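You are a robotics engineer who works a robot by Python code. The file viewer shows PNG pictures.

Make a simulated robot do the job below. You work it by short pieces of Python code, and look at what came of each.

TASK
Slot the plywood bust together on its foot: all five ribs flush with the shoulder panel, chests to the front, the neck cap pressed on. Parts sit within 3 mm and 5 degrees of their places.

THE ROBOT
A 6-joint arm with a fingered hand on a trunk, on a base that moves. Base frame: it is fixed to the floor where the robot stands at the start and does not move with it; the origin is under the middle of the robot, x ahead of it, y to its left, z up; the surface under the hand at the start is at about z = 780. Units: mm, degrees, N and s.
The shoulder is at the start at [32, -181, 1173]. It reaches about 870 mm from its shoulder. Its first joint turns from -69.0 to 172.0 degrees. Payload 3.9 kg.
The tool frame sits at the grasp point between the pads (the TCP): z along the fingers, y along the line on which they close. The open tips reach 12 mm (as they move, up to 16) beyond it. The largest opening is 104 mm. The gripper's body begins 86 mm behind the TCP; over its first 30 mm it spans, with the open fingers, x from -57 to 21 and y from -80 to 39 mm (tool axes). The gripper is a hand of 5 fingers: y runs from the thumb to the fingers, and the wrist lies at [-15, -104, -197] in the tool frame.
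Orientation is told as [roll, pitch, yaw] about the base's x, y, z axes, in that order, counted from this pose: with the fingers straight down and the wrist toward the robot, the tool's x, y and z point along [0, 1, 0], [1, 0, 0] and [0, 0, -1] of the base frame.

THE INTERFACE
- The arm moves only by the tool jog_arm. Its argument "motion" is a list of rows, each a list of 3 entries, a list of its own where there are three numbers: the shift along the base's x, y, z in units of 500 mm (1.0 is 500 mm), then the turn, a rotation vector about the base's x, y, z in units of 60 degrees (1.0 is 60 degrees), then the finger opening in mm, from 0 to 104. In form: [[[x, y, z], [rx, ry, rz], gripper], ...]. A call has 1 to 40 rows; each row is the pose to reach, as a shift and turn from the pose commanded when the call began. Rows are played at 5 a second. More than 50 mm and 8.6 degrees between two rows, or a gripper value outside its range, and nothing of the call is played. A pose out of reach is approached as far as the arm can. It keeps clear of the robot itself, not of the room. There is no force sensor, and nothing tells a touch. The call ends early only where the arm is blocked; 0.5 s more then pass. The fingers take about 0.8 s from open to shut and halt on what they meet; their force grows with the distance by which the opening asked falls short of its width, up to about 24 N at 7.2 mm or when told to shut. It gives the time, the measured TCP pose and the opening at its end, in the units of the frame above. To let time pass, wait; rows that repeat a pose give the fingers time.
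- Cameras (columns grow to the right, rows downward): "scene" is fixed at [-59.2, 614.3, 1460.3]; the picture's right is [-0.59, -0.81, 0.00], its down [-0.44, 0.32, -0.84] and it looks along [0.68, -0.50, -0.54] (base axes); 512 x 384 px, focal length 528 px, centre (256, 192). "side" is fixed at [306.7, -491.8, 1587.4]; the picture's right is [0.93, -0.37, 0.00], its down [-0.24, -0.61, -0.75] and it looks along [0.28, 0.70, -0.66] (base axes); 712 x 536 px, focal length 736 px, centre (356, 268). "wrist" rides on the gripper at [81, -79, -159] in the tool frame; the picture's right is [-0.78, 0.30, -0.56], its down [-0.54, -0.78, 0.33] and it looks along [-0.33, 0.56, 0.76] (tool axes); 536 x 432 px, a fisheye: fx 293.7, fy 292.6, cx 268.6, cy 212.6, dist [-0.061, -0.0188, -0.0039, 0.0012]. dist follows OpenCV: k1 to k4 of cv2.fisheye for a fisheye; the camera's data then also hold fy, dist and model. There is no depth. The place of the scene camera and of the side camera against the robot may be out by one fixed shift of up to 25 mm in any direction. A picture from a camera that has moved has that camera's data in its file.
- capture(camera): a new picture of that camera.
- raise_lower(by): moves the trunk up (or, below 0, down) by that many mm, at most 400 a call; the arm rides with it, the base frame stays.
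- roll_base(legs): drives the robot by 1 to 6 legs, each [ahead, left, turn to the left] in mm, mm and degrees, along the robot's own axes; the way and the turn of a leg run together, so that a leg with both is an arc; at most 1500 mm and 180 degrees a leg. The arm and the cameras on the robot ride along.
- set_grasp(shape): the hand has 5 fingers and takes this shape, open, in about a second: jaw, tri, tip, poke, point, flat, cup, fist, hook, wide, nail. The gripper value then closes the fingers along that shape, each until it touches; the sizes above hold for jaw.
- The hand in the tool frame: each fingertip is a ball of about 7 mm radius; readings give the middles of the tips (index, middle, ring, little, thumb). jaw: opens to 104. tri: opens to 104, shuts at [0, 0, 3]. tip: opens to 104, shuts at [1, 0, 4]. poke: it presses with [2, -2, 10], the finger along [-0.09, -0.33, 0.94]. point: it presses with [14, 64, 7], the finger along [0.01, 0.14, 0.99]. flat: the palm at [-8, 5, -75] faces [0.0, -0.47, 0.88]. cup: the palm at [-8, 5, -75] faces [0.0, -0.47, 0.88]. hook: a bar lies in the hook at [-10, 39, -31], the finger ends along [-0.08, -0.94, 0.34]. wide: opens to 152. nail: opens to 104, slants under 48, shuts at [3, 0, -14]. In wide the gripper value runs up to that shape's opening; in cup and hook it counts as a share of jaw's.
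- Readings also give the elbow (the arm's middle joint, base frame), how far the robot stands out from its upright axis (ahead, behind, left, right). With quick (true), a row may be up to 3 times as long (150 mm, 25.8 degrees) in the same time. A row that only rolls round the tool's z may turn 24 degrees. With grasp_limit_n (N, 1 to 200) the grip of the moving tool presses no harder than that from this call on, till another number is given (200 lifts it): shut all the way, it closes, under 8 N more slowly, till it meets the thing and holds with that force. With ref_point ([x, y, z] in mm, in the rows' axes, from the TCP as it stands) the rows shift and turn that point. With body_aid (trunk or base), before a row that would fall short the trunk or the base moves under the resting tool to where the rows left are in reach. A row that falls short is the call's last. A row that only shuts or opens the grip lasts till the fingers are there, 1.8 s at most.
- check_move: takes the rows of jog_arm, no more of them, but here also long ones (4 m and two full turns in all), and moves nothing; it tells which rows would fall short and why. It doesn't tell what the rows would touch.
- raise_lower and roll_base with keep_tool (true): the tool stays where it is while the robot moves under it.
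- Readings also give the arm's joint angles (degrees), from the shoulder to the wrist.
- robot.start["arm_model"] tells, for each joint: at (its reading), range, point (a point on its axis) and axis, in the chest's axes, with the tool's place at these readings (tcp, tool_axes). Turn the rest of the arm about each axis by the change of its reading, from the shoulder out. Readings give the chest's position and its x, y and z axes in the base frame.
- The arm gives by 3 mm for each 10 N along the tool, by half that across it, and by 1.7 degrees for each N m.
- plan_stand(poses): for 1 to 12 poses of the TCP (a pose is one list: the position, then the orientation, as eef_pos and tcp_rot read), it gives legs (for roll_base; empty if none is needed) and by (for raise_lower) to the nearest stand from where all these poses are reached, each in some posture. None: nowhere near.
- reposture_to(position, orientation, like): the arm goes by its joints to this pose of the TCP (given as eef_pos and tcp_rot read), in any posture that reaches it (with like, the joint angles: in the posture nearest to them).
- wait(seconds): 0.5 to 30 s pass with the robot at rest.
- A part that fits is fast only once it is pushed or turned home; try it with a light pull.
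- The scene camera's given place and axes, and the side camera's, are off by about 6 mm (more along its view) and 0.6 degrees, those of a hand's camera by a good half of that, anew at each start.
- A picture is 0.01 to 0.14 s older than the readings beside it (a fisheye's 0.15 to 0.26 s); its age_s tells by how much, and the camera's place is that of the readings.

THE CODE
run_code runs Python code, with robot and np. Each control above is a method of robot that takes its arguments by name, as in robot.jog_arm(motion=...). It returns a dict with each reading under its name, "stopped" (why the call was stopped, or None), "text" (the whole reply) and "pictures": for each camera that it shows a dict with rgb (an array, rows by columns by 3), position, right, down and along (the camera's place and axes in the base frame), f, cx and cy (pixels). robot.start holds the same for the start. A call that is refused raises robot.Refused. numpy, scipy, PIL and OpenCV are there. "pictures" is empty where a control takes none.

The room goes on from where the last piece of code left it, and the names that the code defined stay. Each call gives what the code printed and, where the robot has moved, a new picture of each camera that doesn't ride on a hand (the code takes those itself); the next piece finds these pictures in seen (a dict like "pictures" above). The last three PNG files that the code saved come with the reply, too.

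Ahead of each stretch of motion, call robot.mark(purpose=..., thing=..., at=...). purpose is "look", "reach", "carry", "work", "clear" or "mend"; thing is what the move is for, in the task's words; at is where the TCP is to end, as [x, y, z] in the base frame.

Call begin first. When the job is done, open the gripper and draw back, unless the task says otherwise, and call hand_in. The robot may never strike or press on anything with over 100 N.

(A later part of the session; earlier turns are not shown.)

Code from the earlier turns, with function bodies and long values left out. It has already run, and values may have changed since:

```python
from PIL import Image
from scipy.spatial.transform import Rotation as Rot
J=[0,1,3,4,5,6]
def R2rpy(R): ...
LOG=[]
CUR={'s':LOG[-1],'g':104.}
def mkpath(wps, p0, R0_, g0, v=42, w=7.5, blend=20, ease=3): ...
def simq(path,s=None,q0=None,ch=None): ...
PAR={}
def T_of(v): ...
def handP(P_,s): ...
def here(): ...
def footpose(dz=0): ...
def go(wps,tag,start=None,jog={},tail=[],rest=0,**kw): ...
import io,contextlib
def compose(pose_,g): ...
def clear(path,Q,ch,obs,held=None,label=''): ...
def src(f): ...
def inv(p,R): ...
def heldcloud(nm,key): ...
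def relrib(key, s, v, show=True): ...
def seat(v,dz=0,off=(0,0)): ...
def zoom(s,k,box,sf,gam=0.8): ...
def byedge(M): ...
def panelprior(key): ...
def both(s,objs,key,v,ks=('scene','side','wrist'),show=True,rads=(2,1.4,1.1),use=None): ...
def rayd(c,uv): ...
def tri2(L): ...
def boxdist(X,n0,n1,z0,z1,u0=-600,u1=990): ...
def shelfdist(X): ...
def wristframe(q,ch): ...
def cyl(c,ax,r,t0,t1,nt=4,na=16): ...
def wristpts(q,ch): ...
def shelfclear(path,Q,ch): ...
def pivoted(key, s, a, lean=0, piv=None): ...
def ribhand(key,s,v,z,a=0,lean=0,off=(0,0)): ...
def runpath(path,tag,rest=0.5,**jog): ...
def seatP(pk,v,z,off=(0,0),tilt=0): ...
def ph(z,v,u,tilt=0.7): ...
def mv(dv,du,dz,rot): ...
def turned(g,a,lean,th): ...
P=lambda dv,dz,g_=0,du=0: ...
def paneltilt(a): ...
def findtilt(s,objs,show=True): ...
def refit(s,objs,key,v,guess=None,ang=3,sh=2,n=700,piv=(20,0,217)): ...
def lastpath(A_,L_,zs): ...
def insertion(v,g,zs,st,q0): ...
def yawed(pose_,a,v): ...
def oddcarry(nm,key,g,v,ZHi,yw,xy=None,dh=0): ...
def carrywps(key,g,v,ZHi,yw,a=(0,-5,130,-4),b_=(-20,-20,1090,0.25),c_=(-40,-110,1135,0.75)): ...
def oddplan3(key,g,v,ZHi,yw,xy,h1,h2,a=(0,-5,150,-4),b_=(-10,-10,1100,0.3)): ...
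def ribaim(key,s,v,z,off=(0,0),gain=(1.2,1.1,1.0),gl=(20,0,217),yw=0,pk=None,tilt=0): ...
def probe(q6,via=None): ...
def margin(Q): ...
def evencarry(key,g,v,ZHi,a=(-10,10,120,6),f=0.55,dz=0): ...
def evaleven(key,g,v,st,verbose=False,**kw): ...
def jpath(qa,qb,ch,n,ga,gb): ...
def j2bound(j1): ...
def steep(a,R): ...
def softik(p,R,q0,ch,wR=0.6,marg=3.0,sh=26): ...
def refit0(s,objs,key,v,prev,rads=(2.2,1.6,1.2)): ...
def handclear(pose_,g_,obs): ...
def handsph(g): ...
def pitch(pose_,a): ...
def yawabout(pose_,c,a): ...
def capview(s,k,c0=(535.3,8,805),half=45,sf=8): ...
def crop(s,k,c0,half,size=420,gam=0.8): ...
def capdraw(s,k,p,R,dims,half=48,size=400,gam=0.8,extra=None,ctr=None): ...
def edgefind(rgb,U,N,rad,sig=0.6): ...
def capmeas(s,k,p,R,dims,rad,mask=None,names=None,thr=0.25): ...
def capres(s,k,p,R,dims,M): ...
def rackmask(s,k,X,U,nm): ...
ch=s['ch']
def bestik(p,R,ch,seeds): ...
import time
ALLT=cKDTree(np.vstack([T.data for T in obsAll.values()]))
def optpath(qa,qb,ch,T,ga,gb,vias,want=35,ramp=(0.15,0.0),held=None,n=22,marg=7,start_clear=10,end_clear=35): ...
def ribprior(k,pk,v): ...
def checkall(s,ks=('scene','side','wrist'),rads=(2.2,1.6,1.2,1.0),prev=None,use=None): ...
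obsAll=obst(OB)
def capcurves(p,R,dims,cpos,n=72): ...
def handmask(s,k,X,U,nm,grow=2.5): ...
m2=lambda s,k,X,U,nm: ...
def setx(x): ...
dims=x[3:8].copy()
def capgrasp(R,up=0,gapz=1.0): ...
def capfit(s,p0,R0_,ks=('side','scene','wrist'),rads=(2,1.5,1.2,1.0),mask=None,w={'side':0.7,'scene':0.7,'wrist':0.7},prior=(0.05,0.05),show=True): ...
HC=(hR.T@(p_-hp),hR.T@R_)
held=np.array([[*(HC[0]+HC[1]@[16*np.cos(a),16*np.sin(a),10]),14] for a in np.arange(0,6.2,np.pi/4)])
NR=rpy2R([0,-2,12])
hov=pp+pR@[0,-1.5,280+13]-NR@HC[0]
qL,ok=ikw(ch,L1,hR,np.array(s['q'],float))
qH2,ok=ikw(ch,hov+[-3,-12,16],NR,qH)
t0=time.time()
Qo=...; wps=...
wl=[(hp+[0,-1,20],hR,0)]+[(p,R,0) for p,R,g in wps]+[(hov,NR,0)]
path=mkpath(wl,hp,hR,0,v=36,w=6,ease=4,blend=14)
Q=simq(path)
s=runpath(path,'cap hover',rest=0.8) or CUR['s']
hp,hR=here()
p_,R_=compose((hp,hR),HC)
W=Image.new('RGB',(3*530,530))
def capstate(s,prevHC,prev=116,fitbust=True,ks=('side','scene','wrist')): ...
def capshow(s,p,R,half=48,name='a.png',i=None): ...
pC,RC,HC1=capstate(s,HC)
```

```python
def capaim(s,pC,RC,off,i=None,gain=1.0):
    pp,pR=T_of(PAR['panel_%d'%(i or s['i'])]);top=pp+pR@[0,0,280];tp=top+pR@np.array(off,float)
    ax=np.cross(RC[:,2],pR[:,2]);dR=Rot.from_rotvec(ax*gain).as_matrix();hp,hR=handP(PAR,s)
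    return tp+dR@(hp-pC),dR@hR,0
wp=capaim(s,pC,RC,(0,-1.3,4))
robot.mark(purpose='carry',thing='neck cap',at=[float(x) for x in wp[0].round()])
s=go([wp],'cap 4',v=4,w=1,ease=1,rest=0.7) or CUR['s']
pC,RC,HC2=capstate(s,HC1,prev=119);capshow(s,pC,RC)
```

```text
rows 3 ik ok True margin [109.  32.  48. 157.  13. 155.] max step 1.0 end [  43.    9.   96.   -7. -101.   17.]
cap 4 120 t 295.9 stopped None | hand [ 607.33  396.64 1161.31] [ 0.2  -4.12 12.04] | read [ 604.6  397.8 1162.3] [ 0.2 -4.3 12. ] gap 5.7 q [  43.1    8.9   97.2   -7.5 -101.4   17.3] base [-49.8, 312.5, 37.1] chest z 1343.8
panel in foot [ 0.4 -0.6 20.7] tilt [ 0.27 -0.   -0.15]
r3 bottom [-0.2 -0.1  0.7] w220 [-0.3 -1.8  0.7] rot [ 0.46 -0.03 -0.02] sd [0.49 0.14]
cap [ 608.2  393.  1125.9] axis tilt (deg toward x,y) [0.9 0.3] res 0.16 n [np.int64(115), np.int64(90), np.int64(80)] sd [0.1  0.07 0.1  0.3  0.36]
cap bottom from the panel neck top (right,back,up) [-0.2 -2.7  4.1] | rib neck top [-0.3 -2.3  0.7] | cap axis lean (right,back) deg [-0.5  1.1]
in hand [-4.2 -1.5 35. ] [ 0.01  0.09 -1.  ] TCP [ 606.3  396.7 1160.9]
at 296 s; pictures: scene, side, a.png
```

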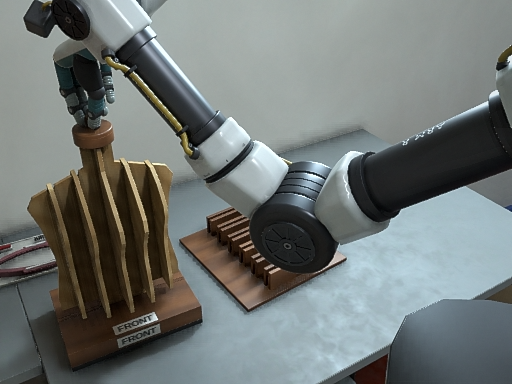

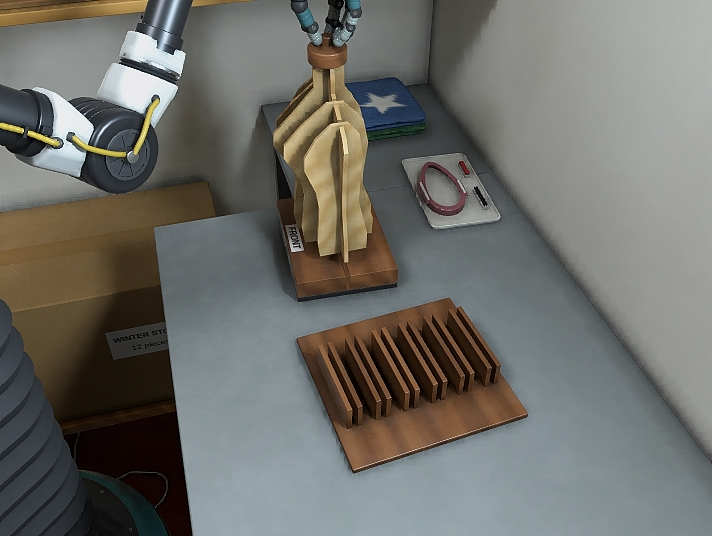

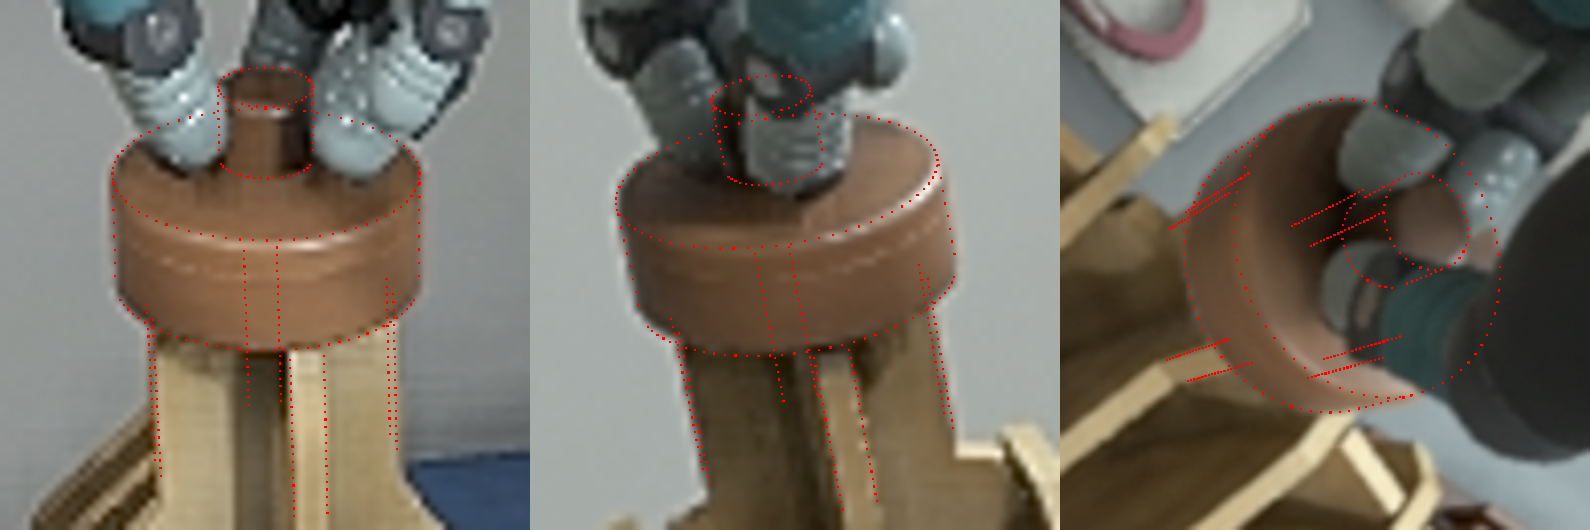

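```python
wp=capaim(s,pC,RC,(0.1,-1.3,1.8))
s=go([wp],'cap 2',v=2,w=0.7,ease=1,rest=0.6) or CUR['s']
pC,RC,HC3=capstate(s,HC2,prev=120);capshow(s,pC,RC)
```

```text
rows 2 ik ok True margin [108.  32.  47. 157.  15. 154.] max step 1.0 end [  42.    9.   97.   -7. -100.   18.]
cap 2 121 t 297.5 stopped None | hand [ 607.39  396.71 1158.03] [ 0.54 -5.3  12.08] | read [ 607.4  396.1 1159.5] [ 0.5 -5.4 12. ] gap 4.6 q [  41.9    9.    98.2   -7.5 -100.    17.7] base [-49.8, 312.5, 37.1] chest z 1343.8
panel in foot [ 0.4 -0.6 20.7] tilt [ 0.27 -0.   -0.16]
r3 bottom [-0.2 -0.1  0.7] w220 [-0.4 -1.8  0.7] rot [ 0.45 -0.04  0.07] sd [0.5  0.14]
cap [ 609.5  393.1 1123.2] axis tilt (deg toward x,y) [-0.8 -0.9] res 0.15 n [np.int64(118), np.int64(89), np.int64(78)] sd [0.09 0.07 0.1  0.3  0.36]
cap bottom from the panel neck top (right,back,up) [-0.5 -1.5  1.5] | rib neck top [-0.4 -2.3  0.7] | cap axis lean (right,back) deg [ 1.  -0.4]
in hand [-3.6 -1.5 34.8] [-0.    0.08 -1.  ] TCP [ 607.  396. 1158.]
at 297 s; pictures: scene, side, a.png
```

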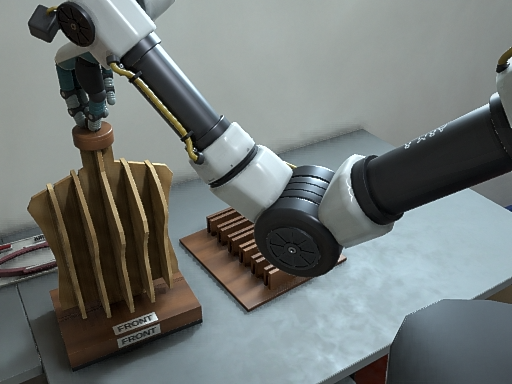

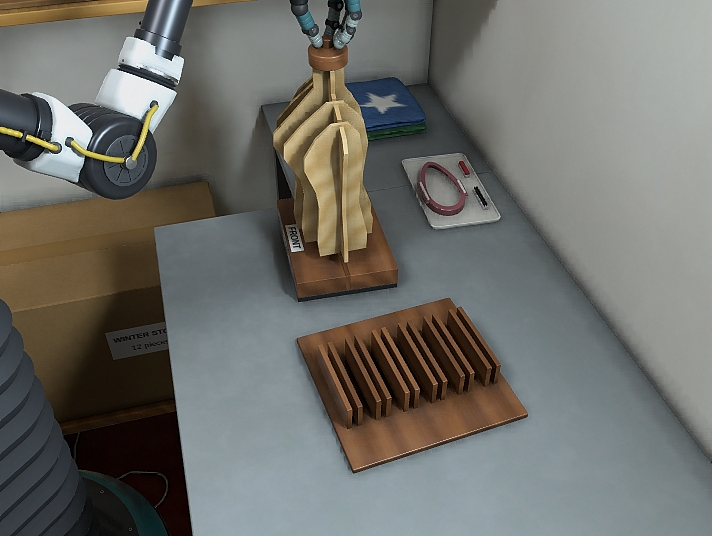

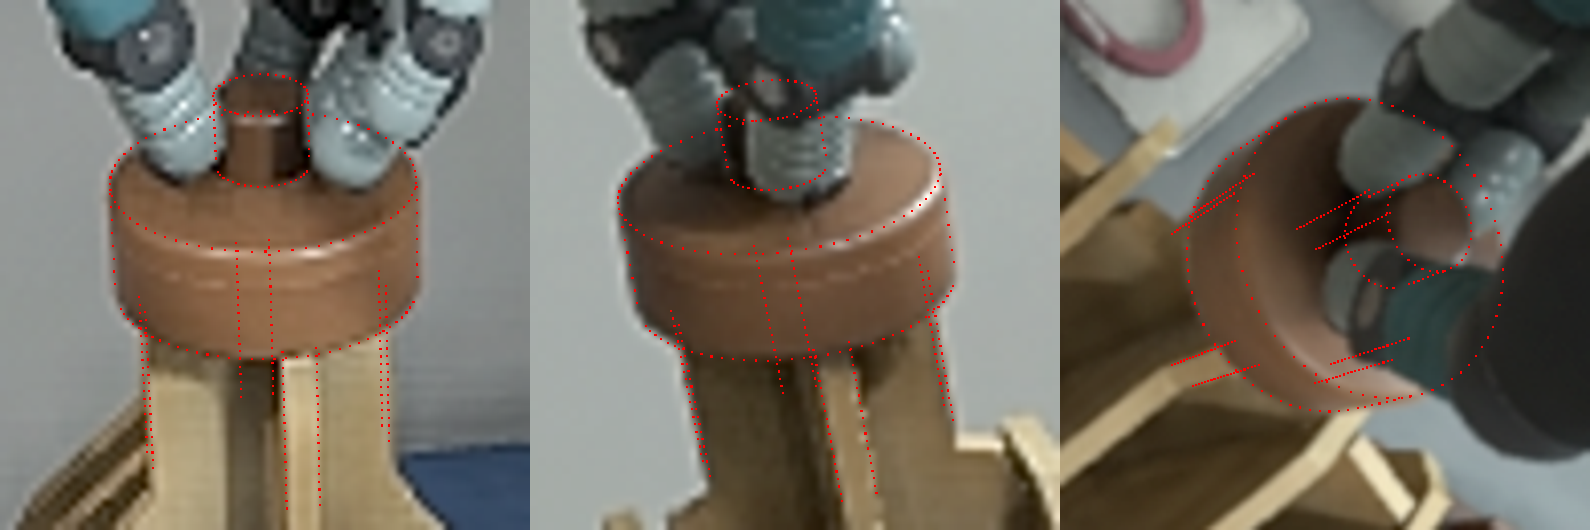

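```python
wp=capaim(s,pC,RC,(-0.1,-1.2,-6.5),gain=0.5)
robot.mark(purpose='carry',thing='neck cap',at=[float(x) for x in wp[0].round()])
s=go([wp],'cap -6',v=2.5,w=0.7,ease=1,rest=0.6) or CUR['s']
pC,RC,HC4=capstate(s,HC3,prev=121);capshow(s,pC,RC);print(s['tips'])
```

```text
rows 4 ik ok True margin [107.  32.  47. 157.  16. 154.] max step 0.0 end [ 41.   9.  97.  -7. -99.  18.]
cap -6 122 t 299.2 stopped None | hand [ 607.93  395.84 1149.94] [ 0.23 -4.98 12.11] | read [ 607.2  396.  1150.7] [ 0.1 -5.1 12. ] gap 4.6 q [ 41.2   9.   97.7  -7.5 -99.4  17.7] base [-49.8, 312.5, 37.1] chest z 1343.8
panel in foot [ 0.4 -0.6 20.7] tilt [ 0.28 -0.   -0.16]
r3 bottom [-0.2 -0.1 -0.1] w220 [-0.2 -1.  -0.1] rot [ 0.24  0.   -0.02] sd [0.51 0.14]
cap [ 609.6  392.8 1115. ] axis tilt (deg toward x,y) [-0.4 -0.3] res 0.16 n [np.int64(114), np.int64(87), np.int64(73)] sd [0.1  0.08 0.12 0.33 0.39]
cap bottom from the panel neck top (right,back,up) [-0.3 -1.3 -6.7] | rib neck top [-0.2 -1.2 -0.1] | cap axis lean (right,back) deg [ 0.4 -0.1]
in hand [-3.4 -1.3 34.9] [-0.    0.08 -1.  ] TCP [ 607.3  395.7 1149.9]
[[  6.6   9.6   3.9]
 [-10.7  12.4   5.4]
 [-27.5   4.3  -0.2]
 [-42.1   5.2 -12.2]
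 [  1.4 -11.4   2.6]]
at 299 s; pictures: scene, side, a.png
```

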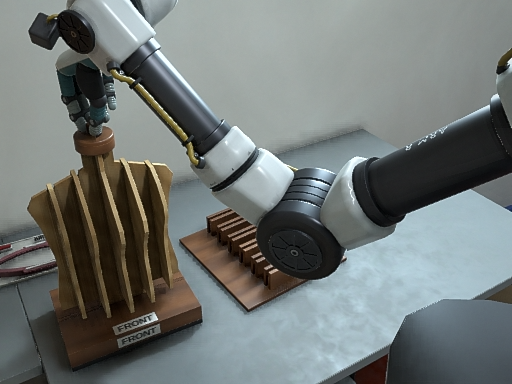

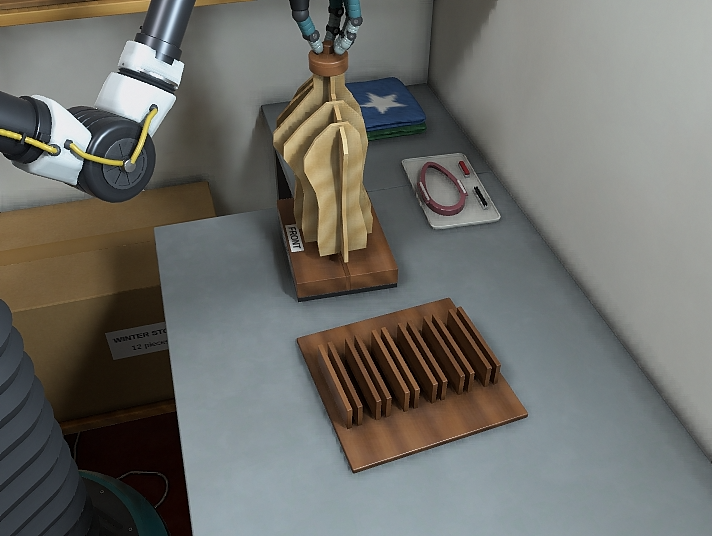

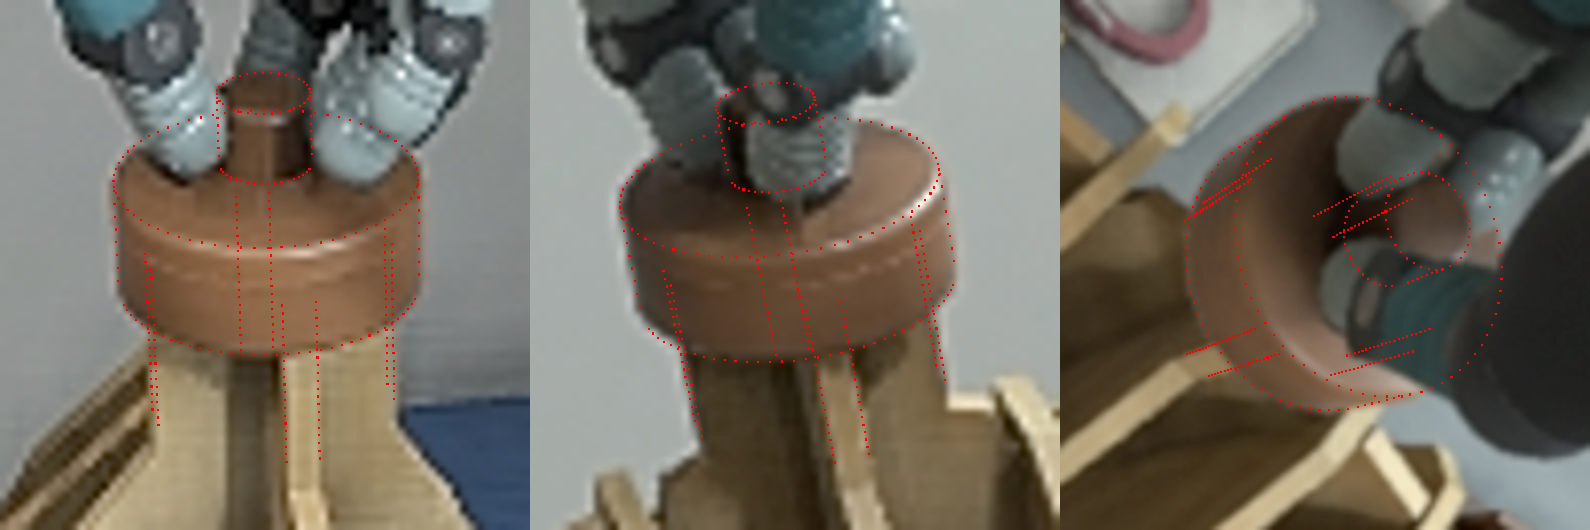

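```python
wp=capaim(s,pC,RC,(0,-0.2,-16),gain=0.5)
robot.mark(purpose='work',thing='neck cap',at=[float(x) for x in wp[0].round()])
s=go([wp],'cap -16',v=2.5,w=0.7,ease=1,rest=0.6) or CUR['s']
pC,RC,HC5=capstate(s,HC4,prev=122);capshow(s,pC,RC);print(s['tips'],wp[0].round(1))
```

```text
rows 4 ik ok True margin [106.  32.  47. 157.  16. 154.] max step 0.0 end [ 40.   9.  97.  -7. -98.  18.]
cap -16 123 t 300.9 stopped None | hand [ 607.92  396.19 1142.15] [-0.41 -4.74 12.13] | read [ 607.5  397.  1143.8] [-0.4 -4.8 12.1] gap 4.6 q [ 40.5   8.8  97.1  -8.2 -98.4  17.5] base [-49.8, 312.5, 37.1] chest z 1343.6
panel in foot [ 0.3 -0.6 20.7] tilt [ 0.28  0.03 -0.15]
r3 bottom [-0.5 -0.2  0. ] w220 [ 0.  -0.8  0. ] rot [0.17 0.13 0.14] sd [0.51 0.14]
cap [ 609.5  392.1 1107.2] axis tilt (deg toward x,y) [0.8 0.6] res 0.14 n [np.int64(115), np.int64(81), np.int64(81)] sd [0.09 0.07 0.1  0.3  0.35]
cap bottom from the panel neck top (right,back,up) [  0.4  -1.3 -14.5] | rib neck top [ 0.1 -1.   0. ] | cap axis lean (right,back) deg [-0.7  1. ]
in hand [-3.4 -2.  34.8] [-0.    0.1  -0.99] TCP [ 607.8  395.5 1142. ]
[[  6.6   9.6   3.9]
 [-10.7  12.4   5.4]
 [-27.5   4.3  -0.2]
 [-42.1   5.2 -12.2]
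 [  1.4 -11.4   2.6]] [ 608.4  395.3 1140.5]
at 301 s; pictures: scene, side, a.png
```

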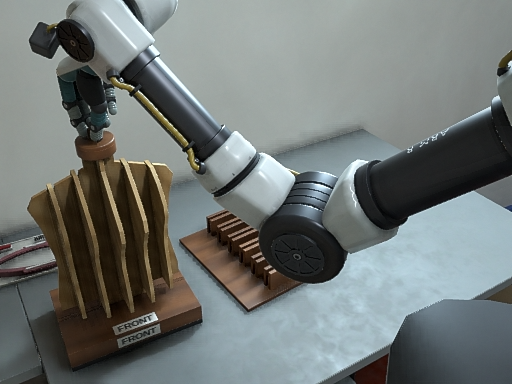

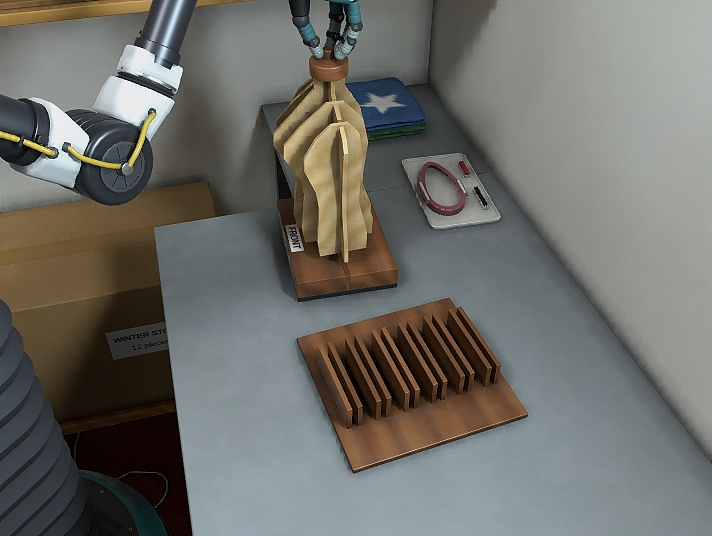

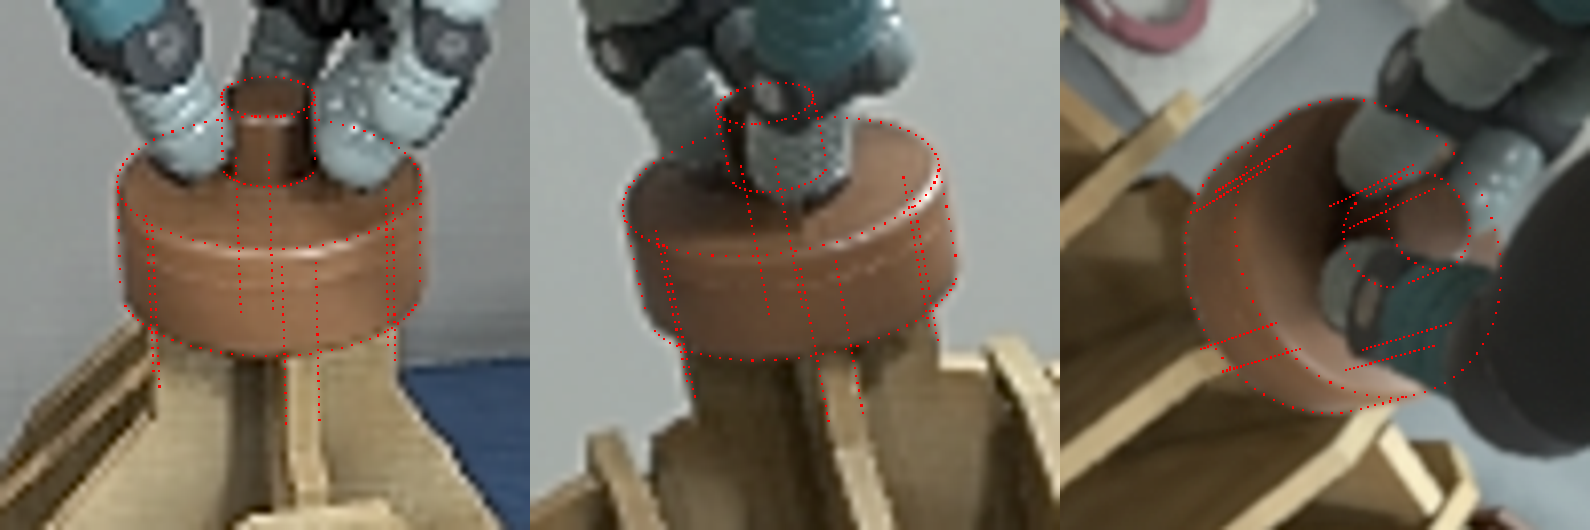

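```python
hp,hR=here();pp,pR=T_of(PAR['panel_123'])
tp=hp+pR@[0,0.5,-5.5]
robot.mark(purpose='work',thing='neck cap',at=[float(x) for x in tp.round()])
s=go([(tp,hR,0)],'cap press',v=2,w=0.7,ease=1,rest=0.8) or CUR['s']
pC,RC,HC6=capstate(s,HC5,prev=123);capshow(s,pC,RC);print(s['tips'],tp.round(1))
```

```text
rows 3 ik ok True margin [106.  32.  48. 157.  17. 154.] max step 0.0 end [ 40.   9.  96.  -7. -97.  18.]
cap press 124 t 302.8 stopped None | hand [ 609.2   396.49 1142.51] [-0.44 -5.24 12.18] | read [ 609.2  395.8 1142.6] [-0.3 -5.2 12. ] gap 5.9 q [ 40.4   8.9  96.8  -8.  -97.7  17.6] base [-49.8, 312.5, 37.1] chest z 1345.1
panel in foot [ 0.4 -0.5 20.7] tilt [ 0.18  0.03 -0.23]
r3 bottom [-0.2 -0.4 -0.2] w220 [-0.2 -0.4 -0.2] rot [ 0.   -0.02 -0.12] sd [0.52 0.13]
cap [ 610.5  391.6 1107. ] axis tilt (deg toward x,y) [1.3 0.8] res 0.17 n [np.int64(120), np.int64(86), np.int64(81)] sd [0.1  0.08 0.12 0.35 0.39]
cap bottom from the panel neck top (right,back,up) [  0.6  -0.8 -14.8] | rib neck top [-0.3 -0.4 -0.2] | cap axis lean (right,back) deg [-1.   1.3]
in hand [-4.  -2.  34.7] [ 0.    0.12 -0.99] TCP [ 608.5  395.5 1141.7]
[[  5.5   8.7   4.5]
 [-11.9  12.    5.1]
 [-27.5   4.3  -0.2]
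 [-42.1   5.2 -12.2]
 [  1.4 -11.4   2.6]] [ 608.4  395.4 1136.5]
at 303 s; pictures: scene, side, a.png
```

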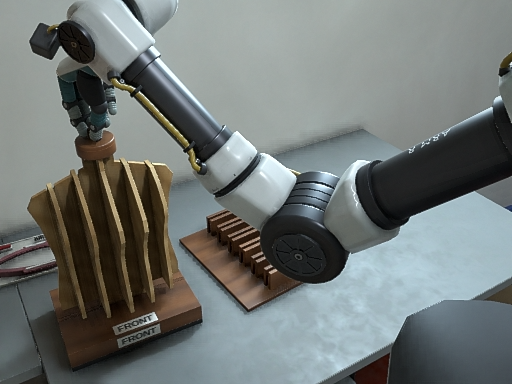

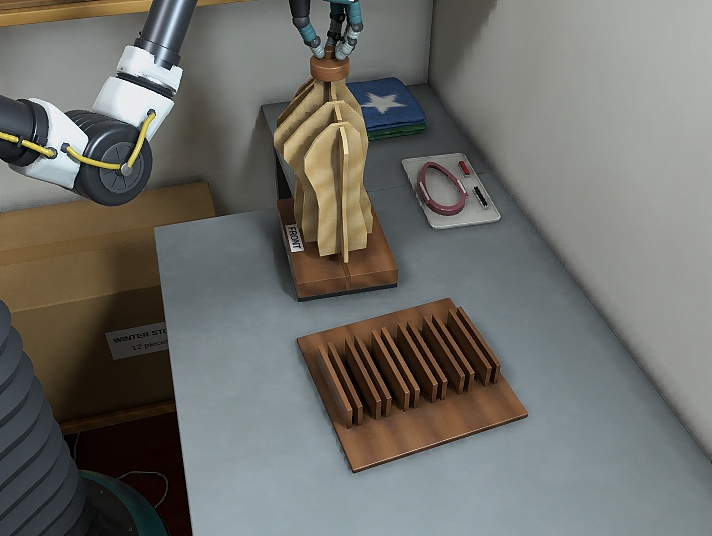

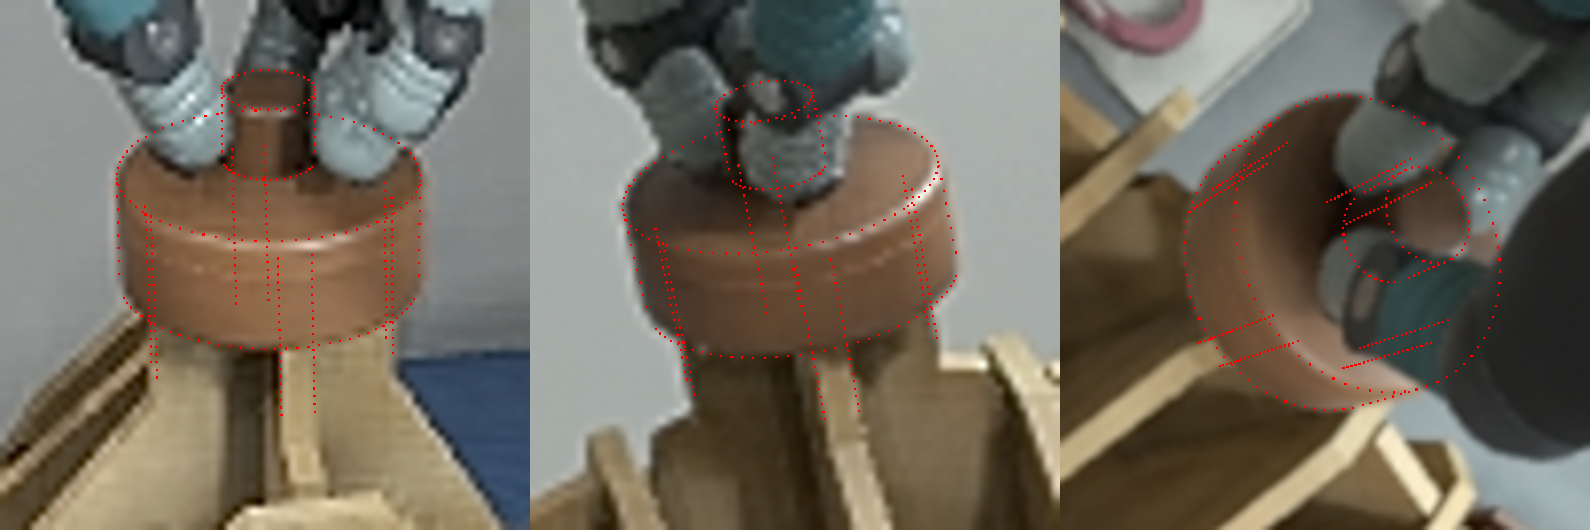

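```python
hp,hR=here()
tp=hp+[0,0,10.2]
robot.mark(purpose='work',thing='neck cap (light pull test)',at=[float(x) for x in (hp+[0,0,3]).round()])
s=go([(tp,hR,0)],'cap pull',v=3,w=0.7,ease=1,rest=0.6) or CUR['s']
def panelprior_free(key):
    def f(P_):
        p,R=T_of(P_[key]);fp,fR=footpose();b=fR.T@(p+R@[0,0,-35]-fp);e=np.degrees(Rot.from_matrix(fR.T@R).as_rotvec())
        return np.r_[(b-[0,0,-14.5])/[.35,.35,3],e/[1,.5,.3]]
    return (f,[key])
pp_keep=panelprior;panelprior=panelprior_free
pC,RC,HC7=capstate(s,HC6,prev=124);capshow(s,pC,RC);print(s['tips'])
panelprior=pp_keep
def flick(sa,sb,k,box,sf=6):
    A_=Image.fromarray(sa[k]['rgb']).crop(box);B_=Image.fromarray(sb[k]['rgb']).crop(box);D_=np.clip(128+2*(np.array(B_,float)-np.array(A_,float)),0,255).astype(np.uint8)
    W=Image.new('RGB',(3*A_.width*sf,A_.height*sf))
    for j,I in enumerate((A_,B_,Image.fromarray(D_))): W.paste(I.resize((I.width*sf,I.height*sf),Image.BICUBIC),(j*I.width*sf,0))
    return W
flick(LOG[124],s,'side',(270,30,380,280),4).save('b.png')
```

```text
rows 4 ik ok True margin [107.  33.  48. 157.  17. 154.] max step 0.0 end [ 42.  10.  96.  -7. -98.  17.]
cap pull 125 t 304.7 stopped None | hand [ 610.18  394.9  1146.2 ] [-0.45 -4.86 12.16] | read [ 609.3  395.4 1146.9] [-0.4 -5.1 12. ] gap 4.6 q [ 41.    8.9  96.9  -8.1 -98.6  17.4] base [-49.8, 312.5, 37.1] chest z 1344.5
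panel in foot [ 0.4 -0.2 20.8] tilt [ 0.02  0.02 -0.36]
r3 bottom [-0.1 -0.7  0.4] w220 [-0.4 -0.6  0.4] rot [-0.01 -0.05  0.04] sd [0.46 0.14]
cap [ 612.1  391.6 1110.3] axis tilt (deg toward x,y) [-0.7  0.1] res 0.17 n [np.int64(116), np.int64(86), np.int64(80)] sd [0.1  0.08 0.12 0.32 0.39]
cap bottom from the panel neck top (right,back,up) [  0.4  -0.3 -11.5] | rib neck top [-0.4 -0.6  0.4] | cap axis lean (right,back) deg [-0.  -0.7]
in hand [-3.7 -1.1 35.3] [-0.    0.07 -1.  ] TCP [ 609.4  395.1 1145.5]
[[  6.    8.4   4. ]
 [-11.1  10.4   5.3]
 [-27.5   4.3  -0.2]
 [-42.1   5.2 -12.2]
 [ -0.7 -13.3   2.9]]
at 305 s; pictures: scene, side, a.png, b.png
```

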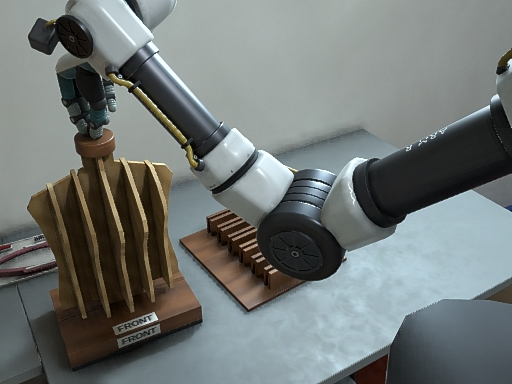

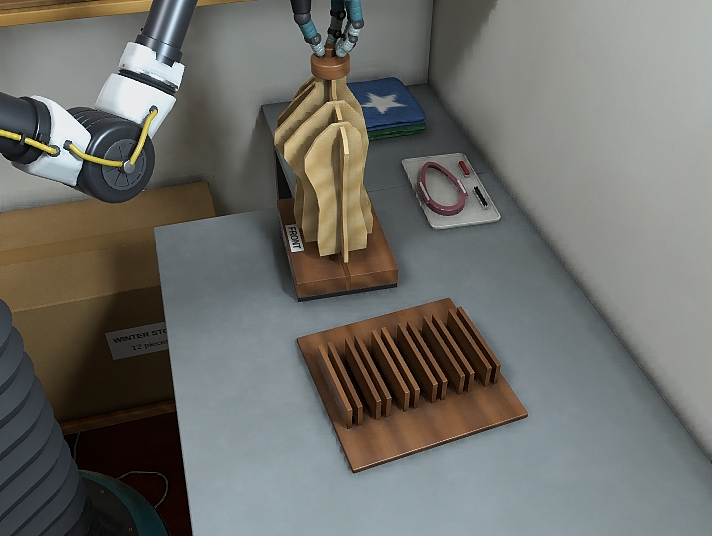

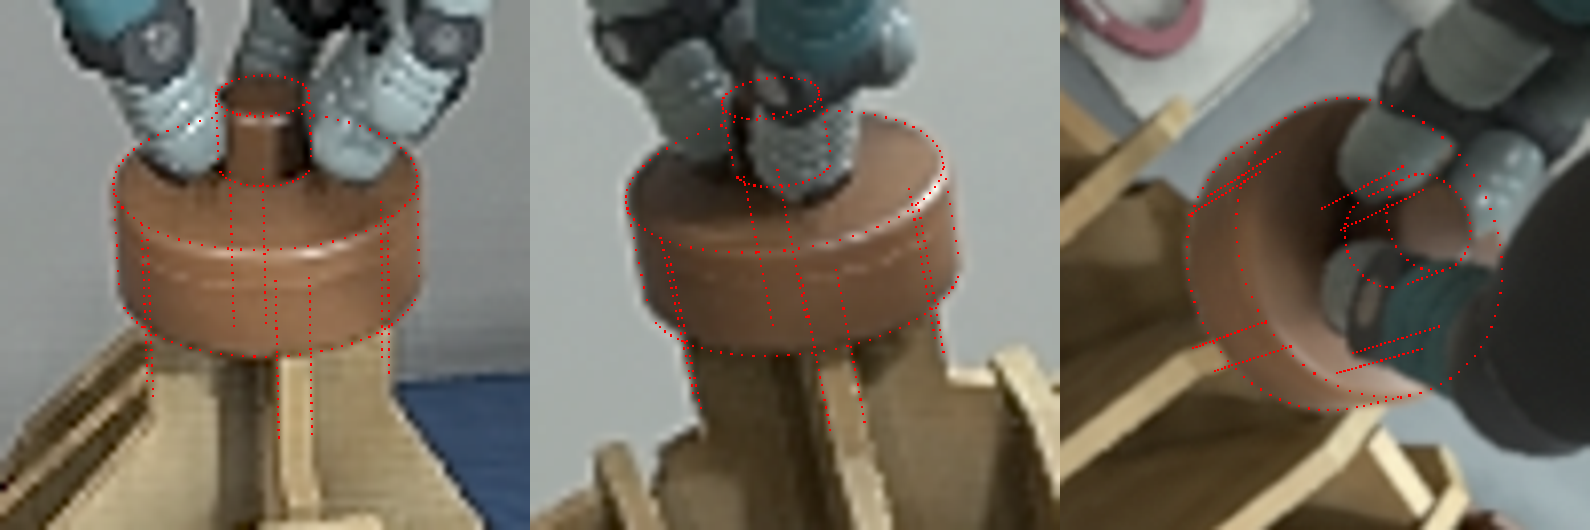

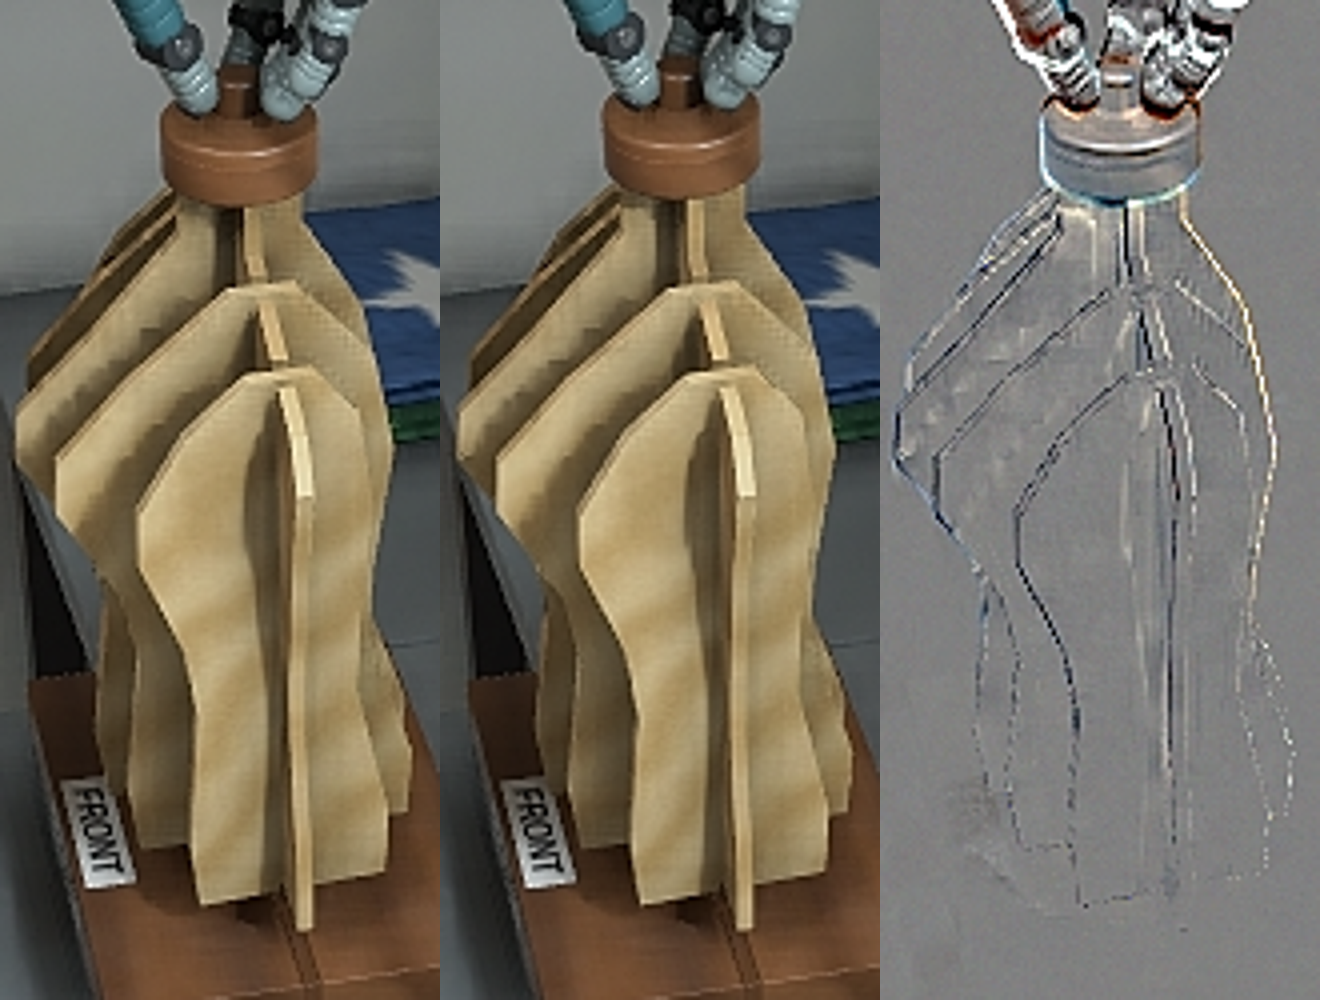

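```python
hp,hR=here();pp,pR=T_of(PAR['panel_125'])
tp=hp+pR@[-0.3,-0.3,-16.8]
robot.mark(purpose='work',thing='neck cap',at=[float(x) for x in (hp-[0,0,3.5]).round()])
s=go([(tp,hR,0)],'cap press2',v=3.5,w=0.7,ease=2,rest=1.0) or CUR['s']
pC,RC,HC8=capstate(s,HC6,prev=125);capshow(s,pC,RC);print(s['tips'],tp.round(1))
flick(LOG[124],s,'side',(290,30,370,110),6).save('b.png')
```

```text
rows 6 ik ok True margin [105.  32.  48. 157.  17. 154.] max step 0.0 end [ 39.   9.  96.  -7. -96.  18.]
cap press2 126 t 307.4 stopped None | hand [ 610.12  394.95 1142.01] [ 0.   -5.69 11.97] | read [ 609.2  395.6 1142.2] [ 0.1 -5.6 11.9] gap 6.2 q [ 40.    9.3  96.9  -7.6 -97.1  18.1] base [-49.8, 312.5, 37.1] chest z 1344.7
panel in foot [ 0.4 -0.  20.6] tilt [-0.31  0.04 -0.4 ]
r3 bottom [-0.2 -0.3  0.4] w220 [-0.4 -1.   0.4] rot [ 0.18 -0.05 -0.27] sd [0.45 0.14]
cap [ 612.8  391.4 1107.2] axis tilt (deg toward x,y) [1.1 0.7] res 0.17 n [np.int64(116), np.int64(78), np.int64(70)] sd [0.12 0.08 0.12 0.33 0.41]
cap bottom from the panel neck top (right,back,up) [  0.4  -1.3 -14.4] | rib neck top [-0.4 -1.2  0.4] | cap axis lean (right,back) deg [-0.9  0.7]
in hand [-4.2 -0.3 34.1] [ 0.01  0.12 -0.99] TCP [ 609.   394.9 1141.2]
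[[  7.7   9.1   3.9]
 [-12.3  12.6   5. ]
 [-28.2   3.1  -0.3]
 [-42.8   4.9 -12.1]
 [  1.4 -10.4   1.1]] [ 609.2  395.5 1128.7]
at 307 s; pictures: scene, side, a.png, b.png
```

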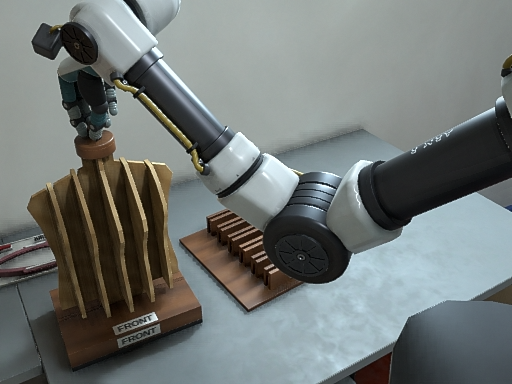

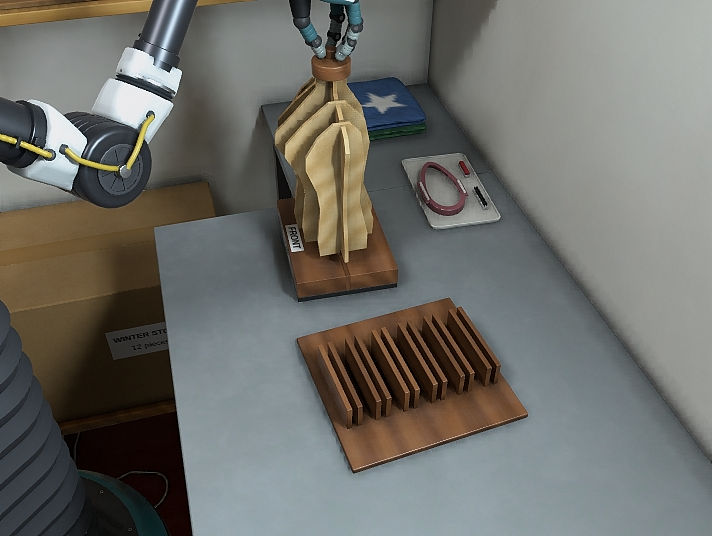

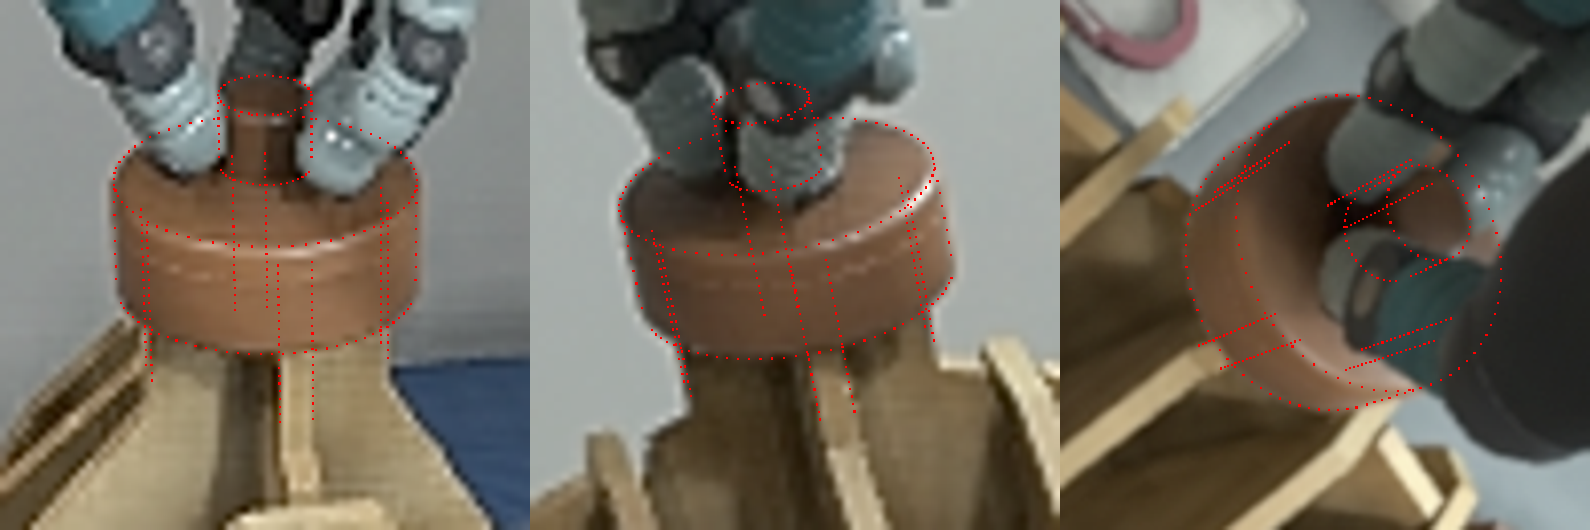

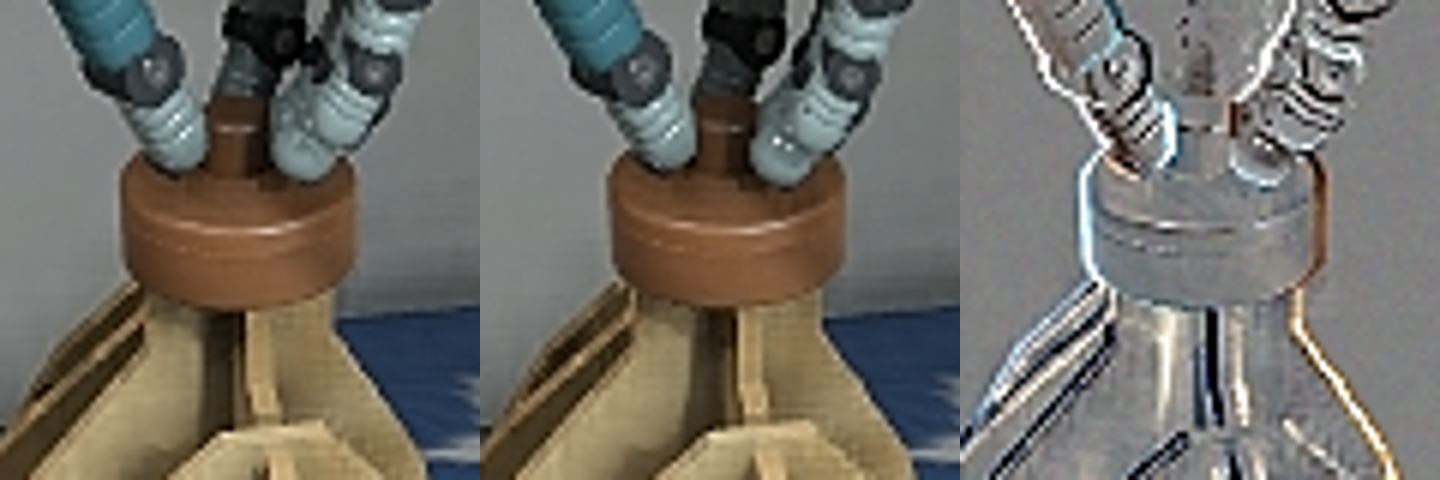

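```python
hp,hR=here()
tp=hp+[0,0,15.2]
robot.mark(purpose='work',thing='neck cap (light pull test)',at=[float(x) for x in (hp+[0,0,2.5]).round()])
s=go([(tp,hR,0)],'cap pull2',v=4,w=0.7,ease=2,rest=0.6) or CUR['s']
panelprior=panelprior_free
pC,RC,HC9=capstate(s,HC8,prev=126);capshow(s,pC,RC);print(s['tips'])
panelprior=pp_keep
flick(LOG[126],s,'side',(270,30,380,280),4).save('b.png')
```

```text
rows 5 ik ok True margin [106.  33.  48. 157.  17. 154.] max step 0.0 end [ 42.  10.  96.  -7. -98.  18.]
cap pull2 127 t 309.5 stopped None | hand [ 609.95  395.55 1143.54] [-0.14 -4.78 12.08] | read [ 610.4  396.4 1143.7] [-0.1 -4.8 11.9] gap 3.3 q [ 40.7   9.   97.   -7.7 -98.5  17.7] base [-49.8, 312.5, 37.1] chest z 1344.4
panel in foot [ 0.6 -0.1 20.9] tilt [-0.07  0.16 -0.23]
r3 bottom [-0.3 -0.6  0.2] w220 [-0.3 -0.4  0.2] rot [-0.05 -0.   -0.28] sd [0.44 0.15]
cap [ 611.9  391.2 1107.6] axis tilt (deg toward x,y) [2.5 1.1] res 0.17 n [np.int64(118), np.int64(84), np.int64(71)] sd [0.11 0.08 0.12 0.33 0.38]
cap bottom from the panel neck top (right,back,up) [  0.   -1.  -14.2] | rib neck top [-0.3 -0.4  0.2] | cap axis lean (right,back) deg [-1.6  2.2]
in hand [-4.5 -1.6 35.4] [ 0.01  0.13 -0.99] TCP [ 609.7  395.5 1143. ]
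[[  6.8   7.9   3.6]
 [-12.3  13.1   5.8]
 [-28.2   3.1  -0.3]
 [-42.8   4.9 -12.1]
 [  1.4 -10.1   3.4]]
at 310 s; pictures: scene, side, a.png, b.png
```

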